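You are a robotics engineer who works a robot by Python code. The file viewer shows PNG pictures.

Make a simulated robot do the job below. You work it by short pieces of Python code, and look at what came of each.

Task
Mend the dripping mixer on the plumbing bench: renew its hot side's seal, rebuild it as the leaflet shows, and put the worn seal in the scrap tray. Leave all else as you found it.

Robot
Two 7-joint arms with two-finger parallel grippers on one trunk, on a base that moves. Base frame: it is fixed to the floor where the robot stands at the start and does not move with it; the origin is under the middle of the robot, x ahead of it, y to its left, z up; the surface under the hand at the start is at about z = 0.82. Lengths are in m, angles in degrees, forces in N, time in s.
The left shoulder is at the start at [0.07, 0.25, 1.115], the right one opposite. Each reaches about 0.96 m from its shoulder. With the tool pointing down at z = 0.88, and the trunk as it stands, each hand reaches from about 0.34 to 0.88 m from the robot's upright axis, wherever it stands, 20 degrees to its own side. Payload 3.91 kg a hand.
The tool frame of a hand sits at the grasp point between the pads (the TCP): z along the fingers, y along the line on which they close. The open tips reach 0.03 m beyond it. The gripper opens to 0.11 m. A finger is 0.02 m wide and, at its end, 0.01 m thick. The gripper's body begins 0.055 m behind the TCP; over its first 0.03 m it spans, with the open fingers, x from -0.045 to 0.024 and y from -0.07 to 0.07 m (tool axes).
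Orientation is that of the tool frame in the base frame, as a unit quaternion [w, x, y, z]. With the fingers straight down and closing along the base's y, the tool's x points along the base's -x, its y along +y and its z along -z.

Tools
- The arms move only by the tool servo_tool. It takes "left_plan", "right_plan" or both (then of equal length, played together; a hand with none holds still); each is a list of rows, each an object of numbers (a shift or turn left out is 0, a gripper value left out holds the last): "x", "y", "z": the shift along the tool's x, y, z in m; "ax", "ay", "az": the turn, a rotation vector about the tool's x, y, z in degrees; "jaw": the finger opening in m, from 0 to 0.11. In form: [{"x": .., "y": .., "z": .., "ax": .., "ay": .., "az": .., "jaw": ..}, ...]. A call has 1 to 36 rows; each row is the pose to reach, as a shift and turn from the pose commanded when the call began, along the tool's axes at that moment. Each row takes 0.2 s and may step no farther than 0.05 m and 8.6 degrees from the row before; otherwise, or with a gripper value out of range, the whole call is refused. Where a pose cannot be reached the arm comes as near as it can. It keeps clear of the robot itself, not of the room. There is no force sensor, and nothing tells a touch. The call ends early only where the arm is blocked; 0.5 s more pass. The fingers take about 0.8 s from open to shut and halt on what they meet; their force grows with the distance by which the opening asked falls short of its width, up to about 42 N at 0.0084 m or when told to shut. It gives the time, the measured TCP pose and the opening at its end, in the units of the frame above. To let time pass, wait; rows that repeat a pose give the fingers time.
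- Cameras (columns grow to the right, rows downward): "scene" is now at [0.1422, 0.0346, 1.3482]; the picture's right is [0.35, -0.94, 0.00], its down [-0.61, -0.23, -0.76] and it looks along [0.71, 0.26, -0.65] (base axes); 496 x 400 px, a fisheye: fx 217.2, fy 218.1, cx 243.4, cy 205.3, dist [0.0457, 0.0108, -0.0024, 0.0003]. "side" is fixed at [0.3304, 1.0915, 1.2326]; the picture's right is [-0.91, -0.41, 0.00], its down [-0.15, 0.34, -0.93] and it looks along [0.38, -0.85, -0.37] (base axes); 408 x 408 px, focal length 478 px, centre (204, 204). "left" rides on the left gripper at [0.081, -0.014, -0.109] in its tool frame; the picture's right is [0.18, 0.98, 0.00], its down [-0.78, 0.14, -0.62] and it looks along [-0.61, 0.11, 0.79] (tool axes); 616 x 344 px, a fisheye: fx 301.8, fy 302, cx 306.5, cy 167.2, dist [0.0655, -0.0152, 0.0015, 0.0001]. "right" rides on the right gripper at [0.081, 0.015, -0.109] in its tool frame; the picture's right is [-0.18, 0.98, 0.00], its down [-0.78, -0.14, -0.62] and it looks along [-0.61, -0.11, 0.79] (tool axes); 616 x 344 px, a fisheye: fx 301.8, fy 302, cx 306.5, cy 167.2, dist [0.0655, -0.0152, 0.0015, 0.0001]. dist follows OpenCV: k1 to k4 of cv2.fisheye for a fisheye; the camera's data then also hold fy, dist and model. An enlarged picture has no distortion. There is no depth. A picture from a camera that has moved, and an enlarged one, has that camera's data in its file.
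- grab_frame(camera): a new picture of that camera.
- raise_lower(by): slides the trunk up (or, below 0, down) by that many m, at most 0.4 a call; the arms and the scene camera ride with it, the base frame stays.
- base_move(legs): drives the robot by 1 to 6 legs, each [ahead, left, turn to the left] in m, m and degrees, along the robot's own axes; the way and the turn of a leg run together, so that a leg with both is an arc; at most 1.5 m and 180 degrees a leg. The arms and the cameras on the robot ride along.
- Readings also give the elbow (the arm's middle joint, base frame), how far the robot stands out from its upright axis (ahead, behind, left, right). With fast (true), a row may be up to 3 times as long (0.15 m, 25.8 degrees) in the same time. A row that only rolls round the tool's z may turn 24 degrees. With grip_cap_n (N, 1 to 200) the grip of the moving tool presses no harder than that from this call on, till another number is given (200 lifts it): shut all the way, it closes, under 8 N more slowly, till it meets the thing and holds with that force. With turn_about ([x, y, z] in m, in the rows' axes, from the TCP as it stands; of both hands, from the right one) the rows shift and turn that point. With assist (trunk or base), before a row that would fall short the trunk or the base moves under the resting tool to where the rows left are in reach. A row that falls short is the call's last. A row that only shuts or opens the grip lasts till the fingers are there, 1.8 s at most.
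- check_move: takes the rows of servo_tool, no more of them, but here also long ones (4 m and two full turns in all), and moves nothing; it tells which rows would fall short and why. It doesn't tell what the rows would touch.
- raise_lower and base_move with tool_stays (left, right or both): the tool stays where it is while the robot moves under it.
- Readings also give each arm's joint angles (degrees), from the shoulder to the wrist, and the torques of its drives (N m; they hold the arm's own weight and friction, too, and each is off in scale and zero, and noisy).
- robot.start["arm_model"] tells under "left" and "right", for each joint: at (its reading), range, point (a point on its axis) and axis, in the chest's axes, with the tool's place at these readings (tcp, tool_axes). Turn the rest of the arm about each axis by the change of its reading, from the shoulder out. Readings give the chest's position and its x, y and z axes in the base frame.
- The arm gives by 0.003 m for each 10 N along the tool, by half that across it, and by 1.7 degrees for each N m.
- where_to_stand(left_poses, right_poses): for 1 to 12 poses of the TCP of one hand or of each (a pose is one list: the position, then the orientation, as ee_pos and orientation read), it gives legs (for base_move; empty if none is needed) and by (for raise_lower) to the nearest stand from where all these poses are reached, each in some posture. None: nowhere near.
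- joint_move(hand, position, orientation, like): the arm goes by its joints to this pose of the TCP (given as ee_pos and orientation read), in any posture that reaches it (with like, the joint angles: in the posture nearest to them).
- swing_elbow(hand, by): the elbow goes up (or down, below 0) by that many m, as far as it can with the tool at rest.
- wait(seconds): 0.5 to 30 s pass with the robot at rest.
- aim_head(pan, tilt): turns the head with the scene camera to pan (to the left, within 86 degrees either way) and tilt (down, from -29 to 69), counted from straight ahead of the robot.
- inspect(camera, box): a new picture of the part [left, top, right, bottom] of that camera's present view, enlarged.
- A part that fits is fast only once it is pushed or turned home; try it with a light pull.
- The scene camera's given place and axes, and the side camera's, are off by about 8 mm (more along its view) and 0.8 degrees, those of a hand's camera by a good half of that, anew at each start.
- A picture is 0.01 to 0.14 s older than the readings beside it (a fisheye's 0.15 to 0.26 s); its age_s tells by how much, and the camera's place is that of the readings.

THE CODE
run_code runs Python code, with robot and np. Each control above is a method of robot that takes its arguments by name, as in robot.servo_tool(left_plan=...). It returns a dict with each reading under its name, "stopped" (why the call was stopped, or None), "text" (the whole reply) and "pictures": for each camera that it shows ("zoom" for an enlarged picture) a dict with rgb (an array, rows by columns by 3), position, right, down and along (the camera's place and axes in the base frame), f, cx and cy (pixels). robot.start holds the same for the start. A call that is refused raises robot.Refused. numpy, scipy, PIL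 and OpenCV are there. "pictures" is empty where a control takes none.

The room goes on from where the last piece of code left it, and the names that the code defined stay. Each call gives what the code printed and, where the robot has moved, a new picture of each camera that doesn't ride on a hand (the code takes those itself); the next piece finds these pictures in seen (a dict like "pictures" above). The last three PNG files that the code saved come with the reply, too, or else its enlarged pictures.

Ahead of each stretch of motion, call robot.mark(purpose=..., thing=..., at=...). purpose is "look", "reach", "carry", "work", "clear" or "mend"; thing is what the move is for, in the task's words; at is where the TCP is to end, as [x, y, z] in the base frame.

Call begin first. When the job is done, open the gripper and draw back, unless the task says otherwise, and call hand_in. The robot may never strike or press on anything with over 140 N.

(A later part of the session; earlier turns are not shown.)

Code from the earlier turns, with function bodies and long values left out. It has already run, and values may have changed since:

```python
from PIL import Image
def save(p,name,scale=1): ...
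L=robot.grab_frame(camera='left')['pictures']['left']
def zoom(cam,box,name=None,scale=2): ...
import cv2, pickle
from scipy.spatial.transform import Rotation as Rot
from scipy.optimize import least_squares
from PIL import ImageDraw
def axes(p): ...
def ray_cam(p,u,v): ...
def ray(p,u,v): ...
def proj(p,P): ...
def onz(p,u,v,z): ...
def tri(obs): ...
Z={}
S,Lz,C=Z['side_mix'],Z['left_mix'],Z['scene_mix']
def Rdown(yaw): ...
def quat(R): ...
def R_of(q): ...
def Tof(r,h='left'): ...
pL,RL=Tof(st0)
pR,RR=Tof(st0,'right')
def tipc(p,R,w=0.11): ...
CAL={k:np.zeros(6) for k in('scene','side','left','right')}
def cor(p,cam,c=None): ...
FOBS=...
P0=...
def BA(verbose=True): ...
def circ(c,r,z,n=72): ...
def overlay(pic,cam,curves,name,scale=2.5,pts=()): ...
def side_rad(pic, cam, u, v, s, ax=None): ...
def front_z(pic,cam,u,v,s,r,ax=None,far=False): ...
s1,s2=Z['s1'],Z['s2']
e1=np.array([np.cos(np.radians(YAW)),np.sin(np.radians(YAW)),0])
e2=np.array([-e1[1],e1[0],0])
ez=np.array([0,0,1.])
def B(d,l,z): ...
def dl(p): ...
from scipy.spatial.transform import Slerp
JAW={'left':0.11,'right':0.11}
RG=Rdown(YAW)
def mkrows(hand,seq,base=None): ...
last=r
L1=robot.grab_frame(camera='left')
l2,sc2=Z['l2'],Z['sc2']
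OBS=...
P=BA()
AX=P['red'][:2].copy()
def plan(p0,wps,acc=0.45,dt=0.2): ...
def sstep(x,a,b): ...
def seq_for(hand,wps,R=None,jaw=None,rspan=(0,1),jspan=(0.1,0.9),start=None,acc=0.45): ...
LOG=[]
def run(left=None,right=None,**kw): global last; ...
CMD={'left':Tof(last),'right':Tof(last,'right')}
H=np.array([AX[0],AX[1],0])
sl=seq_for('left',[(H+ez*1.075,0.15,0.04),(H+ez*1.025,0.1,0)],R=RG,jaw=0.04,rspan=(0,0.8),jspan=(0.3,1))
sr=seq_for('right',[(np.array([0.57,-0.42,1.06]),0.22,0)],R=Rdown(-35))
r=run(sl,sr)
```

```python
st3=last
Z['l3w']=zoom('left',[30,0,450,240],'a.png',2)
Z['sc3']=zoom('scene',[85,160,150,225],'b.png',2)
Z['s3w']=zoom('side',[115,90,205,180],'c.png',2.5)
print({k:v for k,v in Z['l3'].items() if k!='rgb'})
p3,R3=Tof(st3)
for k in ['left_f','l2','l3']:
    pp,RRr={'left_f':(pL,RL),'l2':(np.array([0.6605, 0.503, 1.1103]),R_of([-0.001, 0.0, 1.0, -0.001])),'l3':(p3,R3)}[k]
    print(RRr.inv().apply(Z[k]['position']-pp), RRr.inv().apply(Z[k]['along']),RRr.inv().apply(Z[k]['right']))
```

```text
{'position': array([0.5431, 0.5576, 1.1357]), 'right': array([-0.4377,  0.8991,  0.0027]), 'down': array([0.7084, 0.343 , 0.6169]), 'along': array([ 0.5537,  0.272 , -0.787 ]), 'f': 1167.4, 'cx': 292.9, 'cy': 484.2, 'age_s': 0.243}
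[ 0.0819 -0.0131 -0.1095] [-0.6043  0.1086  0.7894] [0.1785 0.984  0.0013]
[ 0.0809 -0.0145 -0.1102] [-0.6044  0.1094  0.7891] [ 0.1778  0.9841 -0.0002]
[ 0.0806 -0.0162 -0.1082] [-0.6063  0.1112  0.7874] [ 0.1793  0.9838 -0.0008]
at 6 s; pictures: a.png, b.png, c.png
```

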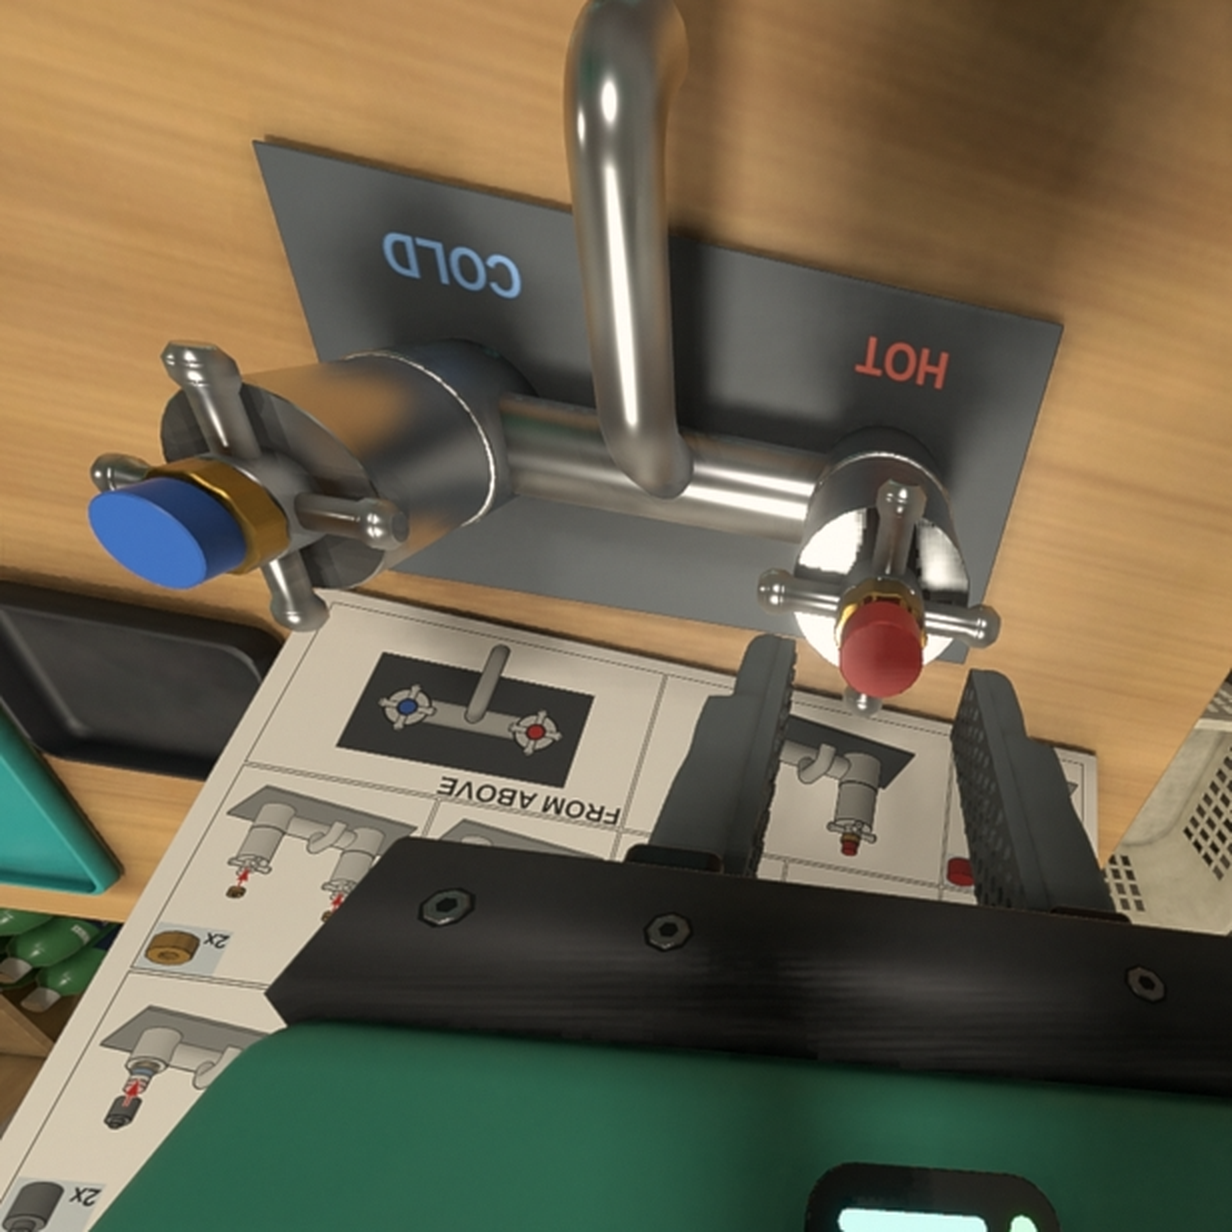

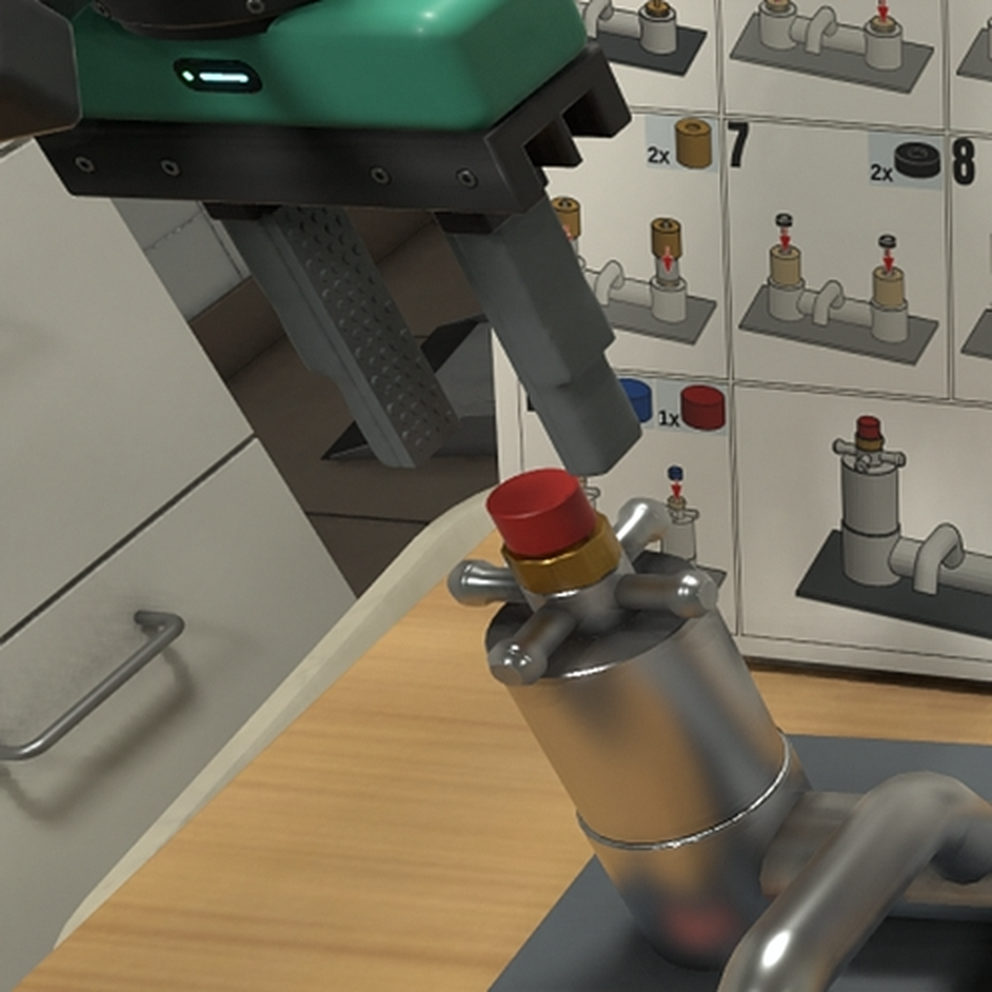

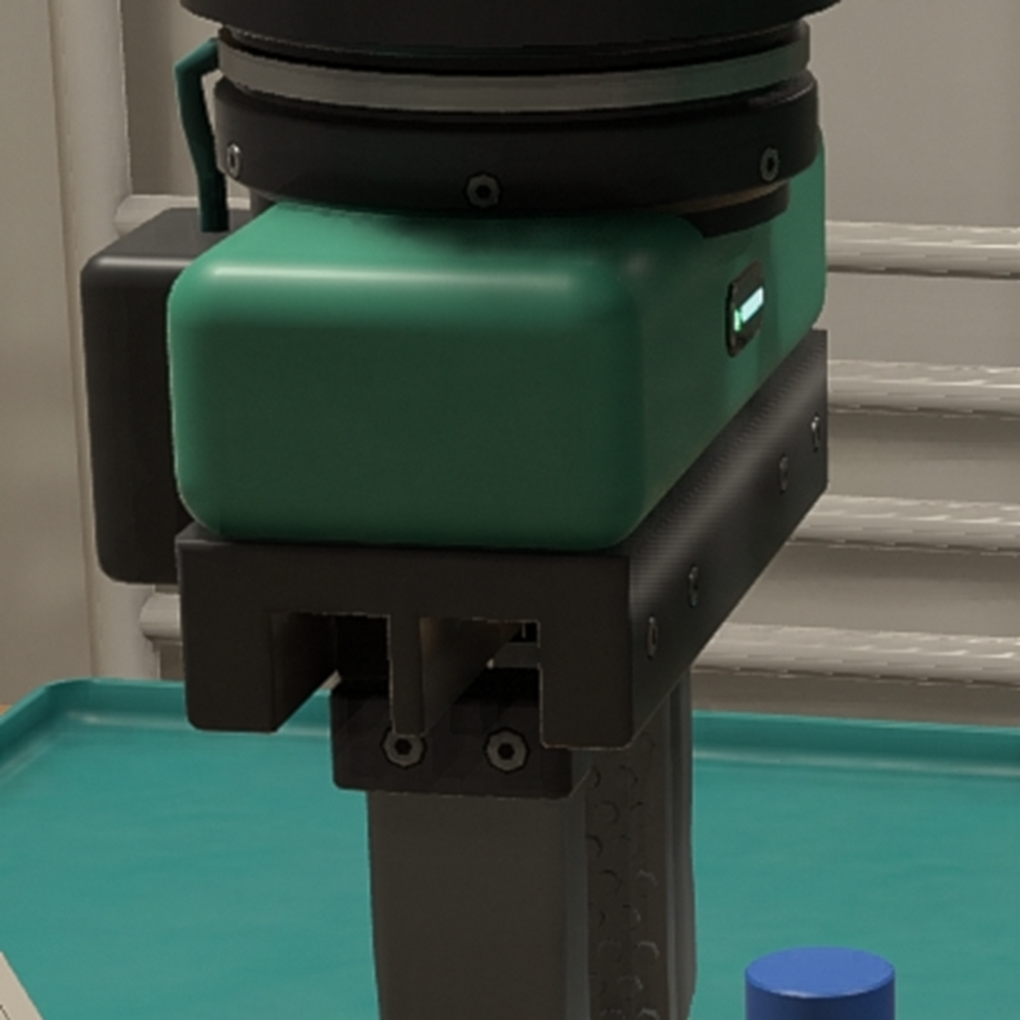

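```python
l3,l3w,s3,s3w,sc3=Z['l3'],Z['l3w'],Z['s3'],Z['s3w'],Z['sc3']
# states of the left hand: reading, and a picture of the hand camera (for its given pose)
STATES={0:(pL,RL,Lz),1:(np.array([0.6605,0.503,1.1103]),R_of([-0.001,0,1,-0.001]),l2),2:(p3,R3,l3)}
MNT_t=np.array([0.081,-0.0145,-0.1093])
def orth(A): U,_,Vt=np.linalg.svd(A); return U@Vt
MNT_R=Rot.from_matrix(orth(np.mean([R.inv().as_matrix()@axes(pic) for p,R,pic in STATES.values()],0)))
def key(pic): return tuple(np.round(pic['position'],4))
lstate={key(v[2]):k for k,v in STATES.items()}
sstate={key(C):0,key(sc2):1,key(sc3):2}
OBS+=[('red','left',l3,600,534,2,2),('red','left',l3w,880,660,2,1.5),('blue','left',l3w,148,537,2,1.5),('pl_nl','left',l3w,1063,325,2,1.5),('pl_nr','left',l3w,252,142,2,1.5),('pl_fl','left',l3,906,549,2,2),
('lf_blue','left',l3w,407,707,2,1.2),('lf_red','left',l3w,536,733,2,1.2),('lf_c1','left',l3w,593,696,2,1.5),('lf_c2','left',l3w,383,653,2,1.5),
('red','side',s3,500,655,2.5,2),('blue','side',s3,794,136,2.5,2),('red','side',s1,498,200,2.5,2),('red','scene',sc3,533,494,2,2)]
FO=[(c,pic,u,v,s,sg,(0 if p is pL else 'R'),w,sx,sy) for c,pic,u,v,s,sg,p,R,w,sx,sy in FOBS]
FO+=[('left',l3,287,460,2,2,2,.04,1,-1),('left',l3,929,566,2,2,2,.04,1,1),('left',l3,854,826,2,3,2,.04,-1,1),('side',s3,631,459,2.5,2.5,2,.04,1,-1),('side',s3,546,622,2.5,(3,12),2,.04,1,1),
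('scene',sc3,416,467,2,3,2,.04,1,1),('scene',sc3,459,419,2,3,2,.04,-1,1)]
def withpose(pic,pos,A):
    q=dict(pic); q['position']=pos; q['right'],q['down'],q['along']=A.T; return q
def handcam(pic,p,R,m=None):
    m=MNT if m is None else m
    return withpose(pic,p+R.apply(MNT_t+m[:3]),(R*MNT_R*Rot.from_rotvec(m[3:])).as_matrix())
MNT=np.zeros(6)
def BA2():
    global MNT,FING,HP
    names=list(P0); ns=len(STATES); nc=len(sstate)
    def unpack(x):
        c=dict(scene=x[0:6],side=x[6:12],right=x[12:18]); m=x[18:24]; f=x[24:27]; i=27
        hp={k:(STATES[k][0]+x[i+6*k:i+6*k+3],Rot.from_rotvec(x[i+6*k+3:i+6*k+6])*STATES[k][1]) for k in STATES}; dh=x[i:i+6*ns]; i+=6*ns
        hp['R']=(pR+x[i:i+3],RR); dr=x[i:i+3]; i+=3
        ds=x[i:i+6*nc].reshape(nc,6); i+=6*nc
        P={n:x[i+3*j:i+3*j+3] for j,n in enumerate(names)}; return c,m,f,hp,dh,dr,ds,P
    def res(x):
        c,m,f,hp,dh,dr,ds,P=unpack(x); out=[]; cache={}
        def cam_of(cam,pic):
            if id(pic) not in cache:
                if cam=='left': cache[id(pic)]=handcam(pic,*hp[lstate[key(pic)]],m)
                elif cam=='scene': cache[id(pic)]=cor(pic,cam,c[cam]+ds[sstate[key(pic)]])
                else: cache[id(pic)]=cor(pic,cam,c[cam])
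            return cache[id(pic)]
        for n,cam,pic,u,v,s,sg in OBS: out+=list((proj(cam_of(cam,pic),P[n])[0]*s-[u,v])/sg)
        for cam,pic,u,v,s,sg,k,w,sx,sy in FO:
            p,R=hp[k]; out+=list((proj(cam_of(cam,pic),p+R.apply([sx*f[0],sy*(w/2+f[1]),f[2]]))[0]*s-[u,v])/np.array(sg))
        for k in c:
            st,sr=(0.006,np.radians(.6)) if k!='right' else (0.003,np.radians(.35))
            out+=list(c[k][:3]/st)+list(c[k][3:]/sr)
        out+=list(m[:3]/.003)+list(m[3:]/np.radians(.35))+list(dr/.001)
        for k in STATES:
            out+=list(dh[6*k:6*k+3]/.0007)+list(dh[6*k+3:6*k+6]/np.radians(.12))
            q=handcam(STATES[k][2],*hp[k],np.zeros(6)); g=STATES[k][2]
            out+=list((q['position']-g['position'])/.001)+list(Rot.from_matrix(axes(q)@orth(axes(g)).T).as_rotvec()/np.radians(.12))
        for d_ in ds: out+=list(d_[:3]/.001)+list(d_[3:]/np.radians(.12))
        out+=[(f[0]-.01)/.001,(f[1]-.0005)/.001,(f[2]-.03)/.0005]
        out+=[(P['red'][2]-P['blue'][2])/.0002]+[(P[n][2]-P['pl_nl'][2])/.0001 for n in('pl_nr','pl_fr','pl_fl')]
        return np.array(out)
    x0=np.concatenate([CAL['scene'],CAL['side'],CAL['right'],MNT,[.01,0,.03],np.zeros(6*ns+3+6*nc)]+[P0[n] for n in names])
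    s=least_squares(res,x0,x_scale=1e-3,loss='soft_l1',f_scale=2,max_nfev=30); c,m,f,hp,dh,dr,ds,P=unpack(s.x)
    sd=np.sqrt(np.diag(np.linalg.inv(s.jac.T@s.jac)))
    for k in c: CAL[k]=c[k].copy(); print(k,(c[k][:3]*1e3).round(1),np.degrees(c[k][3:]).round(2))
    MNT=m.copy(); FING=f.copy(); HP=hp
    print('mount',(m[:3]*1e3).round(1),np.degrees(m[3:]).round(2),(sd[18:21]*1e3).round(1),np.degrees(sd[21:24]).round(2),'finger',f)
    for k in STATES: print('state',k,(dh[6*k:6*k+3]*1e3).round(1),np.degrees(dh[6*k+3:6*k+6]).round(2))
    print((ds[:,:3]*1e3).round(1),np.degrees(ds[:,3:]).round(2))
    for n in names: P0[n]=P[n].copy(); print(n,P[n])
    r=res(s.x); lab=[(o[0],o[1]) for o in OBS]+[('finger',o[0],o[6],o[-2],o[-1]) for o in FO]
    print('rms',np.sqrt((r**2).mean()),[(l,r[2*i:2*i+2].round(1).tolist()) for i,l in enumerate(lab) if np.abs(r[2*i:2*i+2]).max()>1.8])
    return P
P=BA2()
print('cap in tool frame',HP[2][1].inv().apply(P['red']-HP[2][0]))
```

```text
scene [-4.1 -4.3  0.2] [-0.42 -0.52  0.13]
side [-7.2  1.9 -9.4] [-0.15 -0.03 -0.34]
right [ 2.7 -6.4  2.9] [-0.37  0.04 -0.46]
mount [-4.7  0.3  4.8] [0.04 0.09 0.04] [0.4 0.3 0.6] [0.14 0.12 0.07] finger [0.0098 0.0007 0.0298]
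state 0 [0.1 0.3 0.3] [-0.04  0.01 -0.03]
state 1 [-2.2  0.   1. ] [-0.01  0.06  0.05]
state 2 [ 1.3 -0.5 -1.5] [ 0.09 -0.03  0.02]
[[-0.2 -0.1  0. ]
 [-0.1 -0.  -0.2]
 [ 0.1  0.   0.1]] [[ 0.    0.01  0.02]
 [-0.   -0.07 -0.01]
 [-0.01  0.04 -0.  ]]
red [0.6167 0.5953 0.982 ]
blue [0.6624 0.4316 0.9821]
pl_nl [0.5279 0.6327 0.8263]
pl_nr [0.6066 0.354  0.8263]
pl_fr [0.7495 0.3943 0.8263]
pl_fl [0.6714 0.6733 0.8262]
seal [ 0.7461 -0.1466  0.8348]
tab_nr [ 0.635  -0.2486  0.8193]
lf_blue [0.7888 0.4296 0.8703]
lf_red [0.7774 0.4866 0.8704]
lf_c1 [0.7605 0.5041 0.8486]
lf_c2 [0.7806 0.4072 0.8481]
rms 0.7259919274149876 [(('red', 'left'), [0.1, 2.2]), (('blue', 'left'), [-1.1, 2.1]), (('blue', 'left'), [1.0, 2.7]), (('finger', 'left', 2, -1, 1), [0.4, -4.0])]
cap in tool frame [0.0007 0.0008 0.0441]
at 6 s; pictures: none, as the robot has not moved
```

```python
from scipy.ndimage import gaussian_filter
# planes
lt=np.array([0.9205,0.3965,1.083])
pts=np.array([P['lf_blue'],P['lf_red'],P['lf_c1'],P['lf_c2'],lt]); c0=pts[:4].mean(0)
a=P['lf_blue']-P['lf_red']; a[2]=0; a/=np.linalg.norm(a); b=lt-c0; b-=a*(a@b); b/=np.linalg.norm(b)
PL={'leaf':(c0,a,b),'plate':(np.array([*(P['pl_nl'][:2]+P['pl_fr'][:2])/2,P['pl_nl'][2]]),-e2,e1)}
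print(PL,[(p_-c0)@np.cross(a,b) for p_ in pts])
def gray(pic):
    if 'g' not in pic: pic['g']=cv2.cvtColor(pic['rgb'],cv2.COLOR_RGB2GRAY).astype(np.float32)
    return pic['g']
def rect(q,o,a,b,us,vs,img=None):
    U,V=np.meshgrid(us,vs); X=o+U.reshape(-1,1)*a+V.reshape(-1,1)*b
    uv=(proj(q,X)-0.5).astype(np.float32); uv[((X-q['position'])@q['along'])<0.02]=-1e4
    im=gray(q) if img is None else img
    return cv2.remap(im,uv[:,0].reshape(U.shape),uv[:,1].reshape(U.shape),cv2.INTER_CUBIC,borderValue=0)
BOXES=[[60,0,230,170],[215,0,385,170],[130,110,300,200],[290,100,460,220]]
ref2=[zoom('left',bx) for bx in BOXES]
ims=[]
for pic,k in [(l2,1),(Lz,0)]+[(p_,2) for p_ in ref2]:
    q=handcam(pic,*HP[k]); 
    ims.append(np.vstack([rect(q,*PL['leaf'],np.arange(-.34,.1,.001),np.arange(.14,-.06,-.001),pic['rgb']),rect(q,*PL['plate'],np.arange(-.22,.22,.001),np.arange(.1,-.1,-.001),pic['rgb'])]))
Image.fromarray(np.vstack([np.hstack(ims[:3]),np.hstack(ims[3:])])).save('a.png')
print([p_['f'] for p_ in ref2])
```

```text
{'leaf': (array([0.7768, 0.4569, 0.8593]), array([ 0.1946, -0.9809,  0.    ]), array([0.4906, 0.0973, 0.8659])), 'plate': (array([0.6387, 0.5135, 0.8263]), array([ 0.2689, -0.9632, -0.    ]), array([0.9632, 0.2689, 0.    ]))} [np.float64(-5.825394163289841e-05), np.float64(1.630609946603702e-05), np.float64(0.0005046178025988937), np.float64(-0.0004626699604322309), np.float64(1.5078852071408813e-18)]
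Traceback (most recent call last):
  File "code20", line 22, in <module>
    ims.append(np.vstack([rect(q,*PL['leaf'],np.arange(-.34,.1,.001),np.arange(.14,-.06,-.001),pic['rgb']),rect(q,*PL['plate'],np.arange(-.22,.22,.001),np.arange(.1,-.1,-.001),pic['rgb'])]))
               ~~~~~~~~~^^^^^^^^^^^^^^^^^^^^^^^^^^^^^^^^^^^^^^^^^^^^^^^^^^^^^^^^^^^^^^^^^^^^^^^^^^^^^^^^^^^^^^^^^^^^^^^^^^^^^^^^^^^^^^^^^^^^^^^^^^^^^^^^^^^^^^^^^^^^^^^^^^^^^^^^^^^^^^^^^^^^^
ValueError: all the input array dimensions except for the concatenation axis must match exactly, but along dimension 1, the array at index 0 has size 441 and the array at index 1 has size 440
at 6 s; pictures: 054_zoom.png, 055_zoom.png, 056_zoom.png
```

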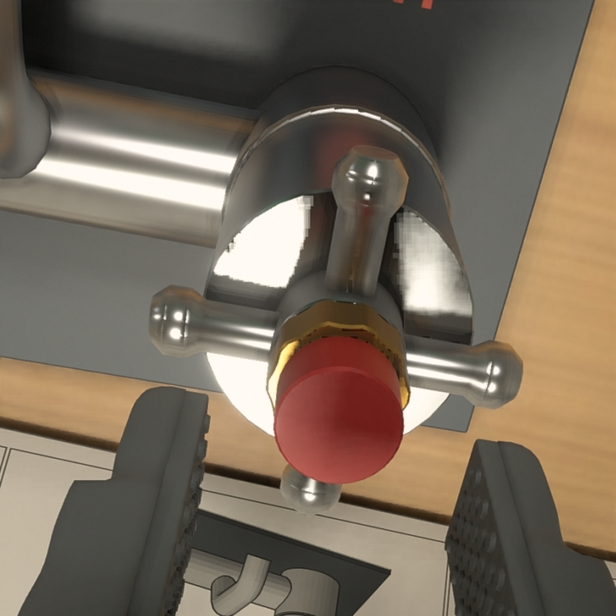

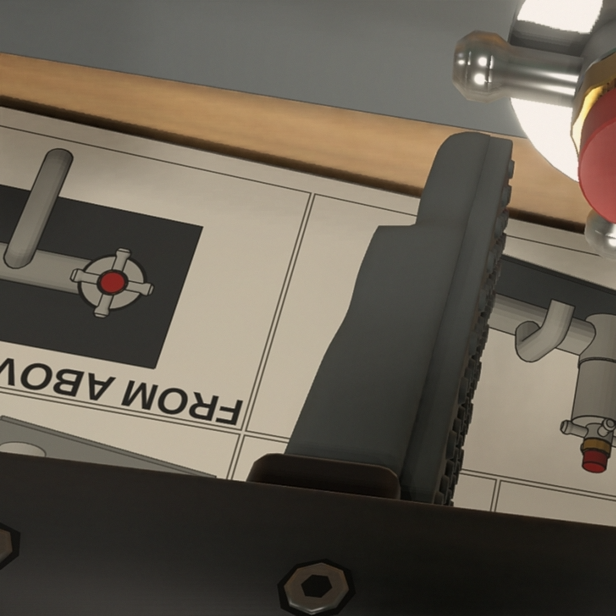

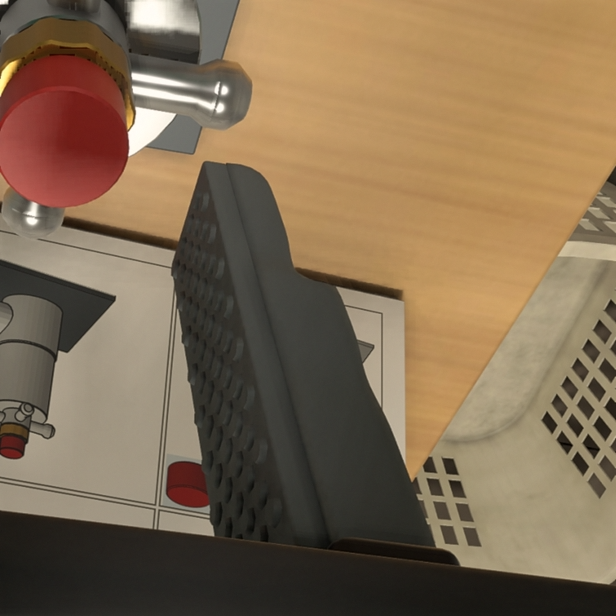

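```python
ims=[]
for pic,k in [(l2,1),(Lz,0),(l3w,2)]+[(p_,2) for p_ in ref2[:3]]:
    q=handcam(pic,*HP[k]); 
    ims.append(np.vstack([rect(q,*PL['leaf'],-.34+np.arange(440)*.001,.14-np.arange(200)*.001,pic['rgb']),rect(q,*PL['plate'],-.22+np.arange(440)*.001,.1-np.arange(200)*.001,pic['rgb'])]))
Image.fromarray(np.vstack([np.hstack(ims[:3]),np.hstack(ims[3:])])).save('a.png')
print([p_['f'] for p_ in ref2])
```

```text
[699.5, 975.1, 975.1, 1007.9]
at 6 s; pictures: a.png
```

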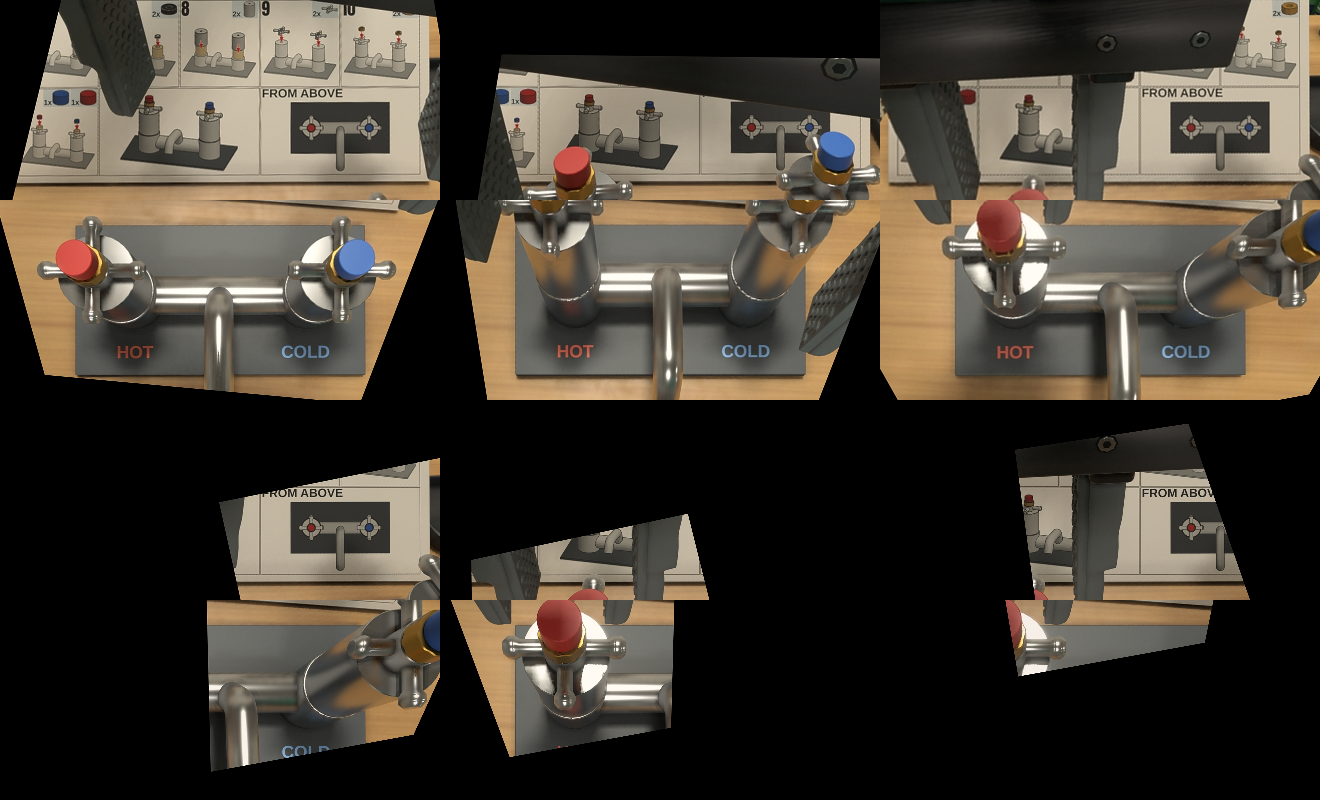

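```python
RES=0.0004; HW=16
qref=handcam(l2,*HP[1]); gray(l2); qref['g']=l2['g']
FE=[]
for nm,(x0,y0,masks,excl,md) in dict(leaf=(-.34,.14,[(22,12,412,174)],[(0,0,165,84),(85,80,165,124),(330,0,440,20)],9),plate=(-.22,.1,[(117,144,155,161),(280,144,331,161)],[],5)).items():
    o,a,b=PL[nm]; im=rect(qref,o,a,b,x0+np.arange(880)*.0005,y0-np.arange(400)*.0005)
    mk=np.zeros(im.shape,np.uint8)
    for m_ in masks: mk[m_[1]*2:m_[3]*2,m_[0]*2:m_[2]*2]=1
    for m_ in excl: mk[m_[1]*2:m_[3]*2,m_[0]*2:m_[2]*2]=0
    cs=cv2.goodFeaturesToTrack(im,150,0.02,md*2,mask=mk,blockSize=9).reshape(-1,2).tolist()
    if nm=='plate': cs+=[[76*2,26*2],[365*2,26*2]]
    for u,v in cs:
        X=o+a*(x0+u*.0005)+b*(y0-v*.0005); g=np.arange(-HW,HW+1)*RES
        FE.append(dict(pl=nm,X=X,T=rect(qref,X,a,b,g,g),uv=proj(qref,X)[0]))
print(len(FE),sum(f['pl']=='plate' for f in FE))
def subpix(m):
    j,i=np.unravel_index(m.argmax(),m.shape)
    if not(0<i<m.shape[1]-1 and 0<j<m.shape[0]-1): return None
    w=m[j-1:j+2,i-1:i+2]; gx=(w[1,2]-w[1,0])/2; gy=(w[2,1]-w[0,1])/2
    Hs=np.array([[w[1,2]+w[1,0]-2*w[1,1],(w[2,2]+w[0,0]-w[0,2]-w[2,0])/4],[0,w[2,1]+w[0,1]-2*w[1,1]]]); Hs[1,0]=Hs[0,1]
    if np.linalg.det(Hs)<=0: return None
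    d=-np.linalg.solve(Hs,[gx,gy])
    if np.abs(d).max()>1: return None
    return i+d[0],j+d[1],m[j,i]
def match(q,sr=10,thr=0.88,FEs=None):
    out=[]; gray(q); Hh,Ww=q['g'].shape; FEs=FE if FEs is None else FEs
    for k,f in enumerate(FEs):
        o,a,b=PL[f['pl']]; X=f['X']
        cs=proj(q,[X+(a*s+b*t)*HW*RES for s in(-1,1) for t in(-1,1)])
        if (X-q['position'])@q['along']<0.03 or cs.min()<2 or cs[:,0].max()>Ww-2 or cs[:,1].max()>Hh-2: continue
        g=np.arange(-HW-sr,HW+sr+1)*RES; im=rect(q,X,a,b,g,g)
        m=cv2.matchTemplate(gaussian_filter(im,0.8),gaussian_filter(f['T'],0.8),cv2.TM_CCOEFF_NORMED); s=subpix(m)
        if s and s[2]>thr: out.append((k,proj(q,X+a*(s[0]-sr)*RES+b*(s[1]-sr)*RES)[0],s[2]))
    return out
ref2+=[zoom('left',bx) for bx in ([130,0,300,110],[270,0,400,110])]
views=[('left',p_,0) for p_ in(Lz,Z['left_f'])]+[('left',p_,2) for p_ in ref2+[l3w]]
MT=[(l2,1,[(k,f['uv'],1) for k,f in enumerate(FE)])]
for cam,pic,k in views:
    gray(pic); m=match(handcam(pic,*HP[k])); MT.append((pic,k,m)); q=handcam(pic,*HP[k])
    e=np.array([uv-proj(q,FE[i]['X'])[0] for i,uv,_ in m]).reshape(-1,2); print(k,len(m),sum(FE[i]['pl']=='plate' for i,_,_ in m),np.median(e,0) if len(m) else '',e.std(0) if len(m) else '')
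SM=[]
for cam,pic in [('side',S),('scene',C),('scene',sc2)]:
    gray(pic); q=cor(pic,cam); m=match(q,thr=0.8); SM.append((cam,pic,m)); e=np.array([uv-proj(q,FE[i]['X'])[0] for i,uv,_ in m]).reshape(-1,2); print(cam,len(m),np.median(e,0),e.std(0))
Image.new('RGB',(8,8)).save('a.png')
```

```text
150 26
0 64 24 [-0.1132  1.1631] [0.2151 0.2577]
0 64 24 [0.0143 0.9291] [0.1549 0.1879]
2 24 2 [-0.2484  0.5067] [0.3454 0.3783]
2 5 0 [0.3852 1.511 ] [0.242  0.0411]
2 23 0 [-0.065   1.0251] [0.4062 0.2832]
2 2 0 [0.815 1.259] [0.0303 0.1565]
2 6 0 [-0.3542  0.7225] [0.1601 0.1838]
2 0 0  
2 70 24 [-0.0201  0.3363] [0.264  0.3006]
side 68 [ 0.2571 -0.0187] [0.2276 0.6808]
scene 114 [-0.0192  0.1125] [0.4505 0.366 ]
scene 121 [ 1.7818 -0.2644] [0.4408 0.588 ]
at 6 s; pictures: a.png
```

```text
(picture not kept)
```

```python
RAYS=np.array([ray_cam(l2,*f['uv']) for f in FE]); ISL=np.array([f['pl']=='leaf' for f in FE])
def BA3():
    global MNT,FING,HP,PL
    names=list(P0); ns=len(STATES); nc=len(sstate)
    o0,a0,b0=PL['leaf']; n0=np.cross(a0,b0)
    def unpack(x):
        c=dict(scene=x[0:6],side=x[6:12],right=x[12:18]); m=x[18:24]; f=x[24:27]; i=27
        hp={k:(STATES[k][0]+x[i+6*k:i+6*k+3],Rot.from_rotvec(x[i+6*k+3:i+6*k+6])*STATES[k][1]) for k in STATES}; dh=x[i:i+6*ns]; i+=6*ns
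        hp['R']=(pR+x[i:i+3],RR); dr=x[i:i+3]; i+=3
        ds=x[i:i+6*nc].reshape(nc,6); i+=6*nc
        P={n:x[i+3*j:i+3*j+3] for j,n in enumerate(names)}
        n=n0+a0*x[-3]+b0*x[-2]; n=n/np.linalg.norm(n); o=o0+n0*x[-1]
        q=handcam(l2,*hp[1],m); D=RAYS@axes(q).T; cp=q['position']
        t=np.where(ISL,((o-cp)@n)/(D@n),(P['pl_nl'][2]-cp[2])/D[:,2]); X=cp+D*t[:,None]
        return c,m,f,hp,dh,dr,ds,P,X,o,n
    def res(x):
        c,m,f,hp,dh,dr,ds,P,X,o,n_=unpack(x); out=[]; cache={}
        def cam_of(cam,pic):
            if id(pic) not in cache:
                if cam=='left': cache[id(pic)]=handcam(pic,*hp[lstate[key(pic)]],m)
                elif cam=='scene': cache[id(pic)]=cor(pic,cam,c[cam]+ds[sstate[key(pic)]])
                else: cache[id(pic)]=cor(pic,cam,c[cam])
            return cache[id(pic)]
        for n,cam,pic,u,v,s,sg in OBS: out+=list((proj(cam_of(cam,pic),P[n])[0]*s-[u,v])/sg)
        for cam,pic,u,v,s,sg,k,w,sx,sy in FO:
            p,R=hp[k]; out+=list((proj(cam_of(cam,pic),p+R.apply([sx*f[0],sy*(w/2+f[1]),f[2]]))[0]*s-[u,v])/np.array(sg))
        for k in c:
            st,sr=(0.006,np.radians(.6)) if k!='right' else (0.003,np.radians(.35))
            out+=list(c[k][:3]/st)+list(c[k][3:]/sr)
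        out+=list(m[:3]/.003)+list(m[3:]/np.radians(.35))+list(dr/.001)
        for k in STATES:
            out+=list(dh[6*k:6*k+3]/.0007)+list(dh[6*k+3:6*k+6]/np.radians(.12))
            q=handcam(STATES[k][2],*hp[k],np.zeros(6)); g=STATES[k][2]
            out+=list((q['position']-g['position'])/.001)+list(Rot.from_matrix(axes(q)@orth(axes(g)).T).as_rotvec()/np.radians(.12))
        for d_ in ds: out+=list(d_[:3]/.001)+list(d_[3:]/np.radians(.12))
        out+=[(f[0]-.01)/.001,(f[1]-.0005)/.001,(f[2]-.03)/.0005]
        out+=[(P['red'][2]-P['blue'][2])/.0002]+[(P[n][2]-P['pl_nl'][2])/.0001 for n in('pl_nr','pl_fr','pl_fl')]
        n1=len(out)
        for cam,pic,mm in [('left',p_,m_) for p_,k,m_ in MT[1:]]+SM:
            if mm: out+=list(((proj(cam_of(cam,pic),X[[i for i,_,_ in mm]])-np.array([uv for _,uv,_ in mm]))/0.3).ravel())
        res.n1=n1
        return np.array(out)
    x0=np.concatenate([CAL['scene'],CAL['side'],CAL['right'],MNT,FING,np.zeros(6*ns+3+6*nc)]+[P0[n] for n in names]+[np.zeros(3)])
    s=least_squares(res,x0,x_scale=1e-3,loss='soft_l1',f_scale=1.5,max_nfev=40); c,m,f,hp,dh,dr,ds,P,X,o,n_=unpack(s.x)
    sd=np.sqrt(np.diag(np.linalg.inv(s.jac.T@s.jac)))
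    for k in c: CAL[k]=c[k].copy(); print(k,(c[k][:3]*1e3).round(1),np.degrees(c[k][3:]).round(2))
    MNT=m.copy(); FING=f.copy(); HP=hp
    print('mount',(m[:3]*1e3).round(1),np.degrees(m[3:]).round(2),(sd[18:21]*1e3).round(1),np.degrees(sd[21:24]).round(2),'finger',f)
    for k in STATES: print('state',k,(dh[6*k:6*k+3]*1e3).round(1),np.degrees(dh[6*k+3:6*k+6]).round(2))
    print((ds[:,:3]*1e3).round(1),np.degrees(ds[:,3:]).round(2))
    for n in names: P0[n]=P[n].copy(); print(n,P[n])
    r=res(s.x); lab=[(o_[0],o_[1]) for o_ in OBS]+[('finger',o_[0],o_[6],o_[-2],o_[-1]) for o_ in FO]
    print('rms',np.sqrt((r[:res.n1]**2).mean()),np.sqrt((r[res.n1:]**2).mean())*.3,[(l,r[2*i:2*i+2].round(1).tolist()) for i,l in enumerate(lab) if np.abs(r[2*i:2*i+2]).max()>1.8])
    a=np.cross(ez,n_); a/=np.linalg.norm(a); a*=np.sign(a@a0); b=np.cross(n_,a); b*=np.sign(b@b0); PL['leaf']=(o,a,b); print(PL['leaf'])
    q=handcam(l2,*HP[1]); g=np.arange(-HW,HW+1)*RES
    for f_,x_ in zip(FE,X): f_['X']=x_; f_['T']=rect(q,x_,*PL[f_['pl']][1:],g,g)
    return P
P=BA3()
print('cap in tool frame',HP[2][1].inv().apply(P['red']-HP[2][0]))
```

```text
scene [-3.7  0.5  0.1] [ 0.1  -0.5   0.06]
side [-4.9  2.7 -9.3] [-0.06 -0.28  0.16]
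right [ 2.  -7.7  3.8] [-0.78  0.2  -0.38]
mount [-3.6  0.5  5.7] [-0.47 -0.03 -0.  ] [0.4 0.2 0.6] [0.13 0.07 0.06] finger [0.0098 0.0006 0.0298]
state 0 [-0.3  0.4 -0.1] [-0.    0.09 -0.01]
state 1 [-3.5 -0.   2.6] [ 0.05 -0.08  0.03]
state 2 [ 1.8 -0.4 -1.2] [-0.01 -0.05  0.  ]
[[ 0.2 -0.2  1. ]
 [-0.4  0.3 -1.2]
 [ 0.1 -0.1  0.1]] [[-0.04 -0.02  0.01]
 [ 0.04 -0.03 -0.02]
 [ 0.    0.03  0.01]]
red [0.6172 0.5954 0.9827]
blue [0.663  0.4317 0.9827]
pl_nl [0.5299 0.6326 0.8275]
pl_nr [0.6082 0.3544 0.8274]
pl_fr [0.7515 0.3944 0.8275]
pl_fl [0.6735 0.6733 0.8275]
seal [ 0.7487 -0.1467  0.8347]
tab_nr [ 0.638  -0.2489  0.8179]
lf_blue [0.7905 0.4297 0.872 ]
lf_red [0.7791 0.4867 0.8721]
lf_c1 [0.7624 0.5042 0.8501]
lf_c2 [0.7825 0.4073 0.8498]
rms 0.9349619038847987 0.12390711497667778 [(('red', 'left'), [-0.1, 3.2]), (('blue', 'left'), [-1.6, 2.7]), (('pl_nl', 'side'), [0.1, -2.5]), (('pl_nr', 'right'), [2.7, 0.8]), (('blue', 'left'), [0.4, 2.8]), (('finger', 'side', 0, -1, -1), [0.7, -1.8]), (('finger', 'left', 2, -1, 1), [0.2, -4.2])]
(array([0.7776, 0.457 , 0.8589]), array([ 0.1981, -0.9802,  0.    ]), array([0.4859, 0.0982, 0.8685]))
cap in tool frame [0.0008 0.0008 0.0437]
at 6 s; pictures: none, as the robot has not moved
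```

```python
def locate(pics,p,R,verbose=True,sr0=14):
    p0,R0=p,R
    for it,sr in enumerate((sr0,4)):
        ms=[]
        for pic in pics: gray(pic); ms.append(match(handcam(pic,p,R),sr=sr))
        def res(x):
            pp,RRr=p0+x[:3],Rot.from_rotvec(x[3:])*R0; out=[]
            for pic,m in zip(pics,ms):
                if m: out+=list(((proj(handcam(pic,pp,RRr),np.array([FE[i]['X'] for i,_,_ in m]))-np.array([uv for _,uv,_ in m]))/0.2).ravel())
            return np.array(out+list(x[:3]/.005)+list(x[3:]/np.radians(.3)))
        s=least_squares(res,np.zeros(6),x_scale=1e-3,loss='cauchy',f_scale=2)
        p,R=p0+s.x[:3],Rot.from_rotvec(s.x[3:])*R0
    sd=np.sqrt(np.diag(np.linalg.inv(s.jac.T@s.jac))); r=res(s.x)[:-6]
    if verbose: print('  loc n',[len(m) for m in ms],'plate',sum(FE[i]['pl']=='plate' for m in ms for i,_,_ in m),'med',round(float(np.median(np.abs(r))*.2),2) if len(r) else None,'vs reading mm',(s.x[:3]*1e3).round(2),np.degrees(s.x[3:]).round(2),'sd',(sd[:3]*1e3).round(2))
    return p,R
Lraw2=robot.grab_frame(camera='left')['pictures']['left']
for nm,pics,k in [('raw0',[L],0),('Lz',[Lz],0),('left_f',[Z['left_f']],0),('raw1',[L1['pictures']['left']],1),('l2',[l2],1),('raw2',[Lraw2],2),('l3w',[l3w],2),('ref2',ref2,2)]:
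    print(nm,pics[0]['position'],pics[0]['along'],pics[0]['f'],pics[0]['cx'],pics[0]['cy']); locate(pics,STATES[k][0],STATES[k][1])
```

```text
raw0 [0.4289 0.489  1.2206] [ 0.6043  0.1086 -0.7894] 301.8 306.5 167.2
  loc n [44] plate 9 med 0.06 vs reading mm [-0.38  1.01  0.02] [-0.03  0.04 -0.04] sd [0.49 0.48 0.54]
Lz [0.4289 0.489  1.2206] [ 0.6043  0.1086 -0.7894] 696.3 326.2 432.6
  loc n [64] plate 24 med 0.02 vs reading mm [-0.3   0.42 -0.09] [ 0.    0.09 -0.01] sd [0.15 0.15 0.15]
left_f [0.4289 0.489  1.2206] [ 0.6043  0.1086 -0.7894] 518.9 322.5 332.4
  loc n [64] plate 24 med 0.02 vs reading mm [-0.32  0.36 -0.09] [-0.    0.1  -0.01] sd [0.19 0.2  0.19]
raw1 [0.5798 0.4887 1.2207] [ 0.6028  0.1078 -0.7905] 301.8 306.5 167.2
  loc n [102] plate 2 med 0.07 vs reading mm [-3.16  0.49  2.72] [ 0.02 -0.06 -0.  ] sd [0.32 0.22 0.18]
l2 [0.5798 0.4887 1.2207] [ 0.6028  0.1078 -0.7905] 564.6 261.2 510.9
  loc n [145] plate 26 med 0.01 vs reading mm [-3.46 -0.01  2.57] [ 0.05 -0.08  0.03] sd [0.11 0.06 0.03]
raw2 [0.5431 0.5576 1.1357] [ 0.5537  0.272  -0.787 ] 301.8 306.5 167.2
  loc n [38] plate 0 med 0.05 vs reading mm [ 1.69 -0.14 -0.84] [ 0.02 -0.08 -0.02] sd [0.36 0.48 0.45]
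l3w [0.5431 0.5576 1.1357] [ 0.5537  0.272  -0.787 ] 317.4 438.4 388.7
  loc n [70] plate 24 med 0.02 vs reading mm [ 1.78 -0.37 -1.33] [-0.04 -0.07 -0.01] sd [0.11 0.12 0.12]
ref2 [0.5431 0.5576 1.1357] [ 0.5537  0.272  -0.787 ] 699.5 796.1 573.6
  loc n [23, 5, 23, 2, 6, 0] plate 2 med 0.06 vs reading mm [ 1.91 -0.29 -1.31] [-0.04 -0.06 -0.01] sd [0.12 0.11 0.08]
at 6 s; pictures: none, as the robot has not moved
```

```python
WB=[30,0,450,240]
r=robot.wait(seconds=0.5); print(r['clock'],r['left_ee_pos'],r['left_orientation'],r['chest position'],r['chest axes'],r['left_joint angles'])
z=zoom('left',WB); print(z['position'],z['age_s'])
pp,RRr=locate([z],*Tof(r)); print(pp,HP[2][0])
Image.new('RGB',(8,8)).save('a.png')
```

```text
6.2 [0.6164, 0.5952, 1.0275] [0.0, -0.136, 0.991, 0.001] [0.1509, -0.0002, 1.1161] [[1.0, 0.0002, -0.0024], [-0.0002, 1.0, -0.0003], [0.0024, 0.0003, 1.0]] [93.6, 86.9, -78.6, 98.5, 92.3, -104.6, 27.6]
[0.5432 0.5578 1.1357] 0.253
  loc n [70] plate 24 med 0.02 vs reading mm [ 0.82 -0.76 -0.24] [-0.03 -0.08 -0.  ] sd [0.11 0.12 0.12]
[0.6172 0.5944 1.0273] [0.6181 0.5947 1.0264]
at 6 s; pictures: scene, side, a.png
```

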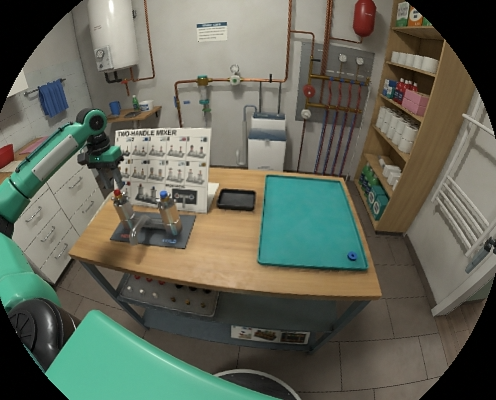

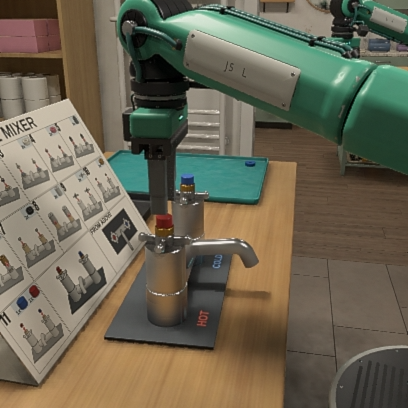

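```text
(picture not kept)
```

```python
from scipy.ndimage import map_coordinates
def lab_of(pic):
    if 'lab' not in pic: pic['lab']=gaussian_filter(cv2.cvtColor(pic['rgb'],cv2.COLOR_RGB2LAB).astype(np.float32),(0.8,0.8,0))
    return pic['lab']
def edges(pic,uv,nrm,sr,wl=(1,1,1)):
    lab=lab_of(pic); t=np.arange(-sr,sr+.01,0.25); S_=uv[:,None,:]+nrm[:,None,:]*t[None,:,None]-0.5
    val=np.stack([map_coordinates(lab[...,c],[S_[...,1],S_[...,0]],order=1,mode='nearest')*wl[c] for c in range(3)],-1)
    g=np.linalg.norm(np.gradient(gaussian_filter(val,(0,2,0)),axis=1),axis=2)*4
    i=np.clip((g*np.exp(-(t/sr)**2*0.5)).argmax(1),1,len(t)-2); k=np.arange(len(i))
    a,b,c=g[k,i-1],g[k,i],g[k,i+1]; off=np.clip(0.5*(a-c)/np.minimum(a-2*b+c,-1e-6),-1,1)
    return uv+nrm*(t[i]+off*.25)[:,None],b,(i>1)&(i<len(t)-2)
def fitcirc(pic,q,c,r,arcs=((0,360),),free='xy',srs=(10,4,2.5),wl=(1,1,1),basis=None,name=None,scale=1.5,thr=2.0,quiet=False):
    """circle in the plane z=const of q's frame; arcs in degrees about z"""
    th=np.radians(np.concatenate([np.arange(a,b,2.0) for a,b in arcs])); U=np.stack([np.cos(th),np.sin(th),0*th],1); Tn=np.stack([-np.sin(th),np.cos(th),0*th],1)
    x=np.array([*c,r],float); idx=['xyzr'.index(k) for k in free]
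    for sr in srs:
        uv=proj(q,x[:3]+U*x[3]); tg=proj(q,x[:3]+U*x[3]+Tn*1e-5)-uv; tg/=np.linalg.norm(tg,axis=1)[:,None]; n=np.stack([tg[:,1],-tg[:,0]],1)
        e,g,ok=edges(pic,uv,n,sr,wl); ok&=(g>thr)&(uv.min(1)>2)&(uv.max(1)<pic['rgb'].shape[0]-2)
        def res(v):
            y=x.copy(); y[idx]=v; return ((proj(q,y[:3]+U*y[3])-e)*n).sum(1)[ok]
        s=least_squares(res,x[idx],x_scale=1e-4,loss='cauchy',f_scale=max(0.4,sr/8)); x[idx]=s.x
    rr=res(s.x)
    if not quiet: print('  circ mm',(x*1e3).round(2),'n',int(ok.sum()),'/',len(ok),'med',round(float(np.median(np.abs(rr))),2))
    if name:
        im=Image.fromarray(pic['rgb']); im=im.resize((int(im.width*scale),int(im.height*scale)),Image.LANCZOS); dr=ImageDraw.Draw(im)
        for a in proj(q,circ(x[:2],x[3],x[2],60))*scale: dr.ellipse([a[0]-1,a[1]-1,a[0]+1,a[1]+1],fill=(0,255,0))
        im.save(name)
    return x
I3=Rot.identity()
l4w=z; l4=zoom('left',[255,65,365,175]); s4=zoom('side',[125,165,205,245]); s4w=zoom('side',[115,90,205,180])
p4,R4=Tof(r); STATES[3]=(p4,R4,l4w); lstate[key(l4w)]=3; HP[3]=(pp,RRr)
for nm,pic,k in [('l4',l4,3),('Lhot',Z['l_hot'],0),('l2',l2,1)]:
    print(nm); fitcirc(pic,handcam(pic,*HP[k]),P['red']-ez*.0005,.0109,arcs=((-60,90),),free='xy',wl=(0.3,1,1),name={'l4':'a.png','Lhot':'b.png','l2':None}[nm])
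print('side'); fitcirc(s1,cor(s1,'side'),P['red']-ez*.0005,.0109,arcs=((-150,30),),free='xyr',wl=(0.3,1,1),name='c.png',scale=2)
```

```text
l4
  circ mm [617.76 595.63 982.16  10.9 ] n 75 / 75 med 0.17
Lhot
  circ mm [618.01 595.84 982.16  10.9 ] n 75 / 75 med 0.13
l2
  circ mm [617.7  595.89 982.16  10.9 ] n 75 / 75 med 0.08
side
  circ mm [618.45 593.84 982.16  10.7 ] n 90 / 90 med 0.14
at 6 s; pictures: a.png, b.png, c.png
```

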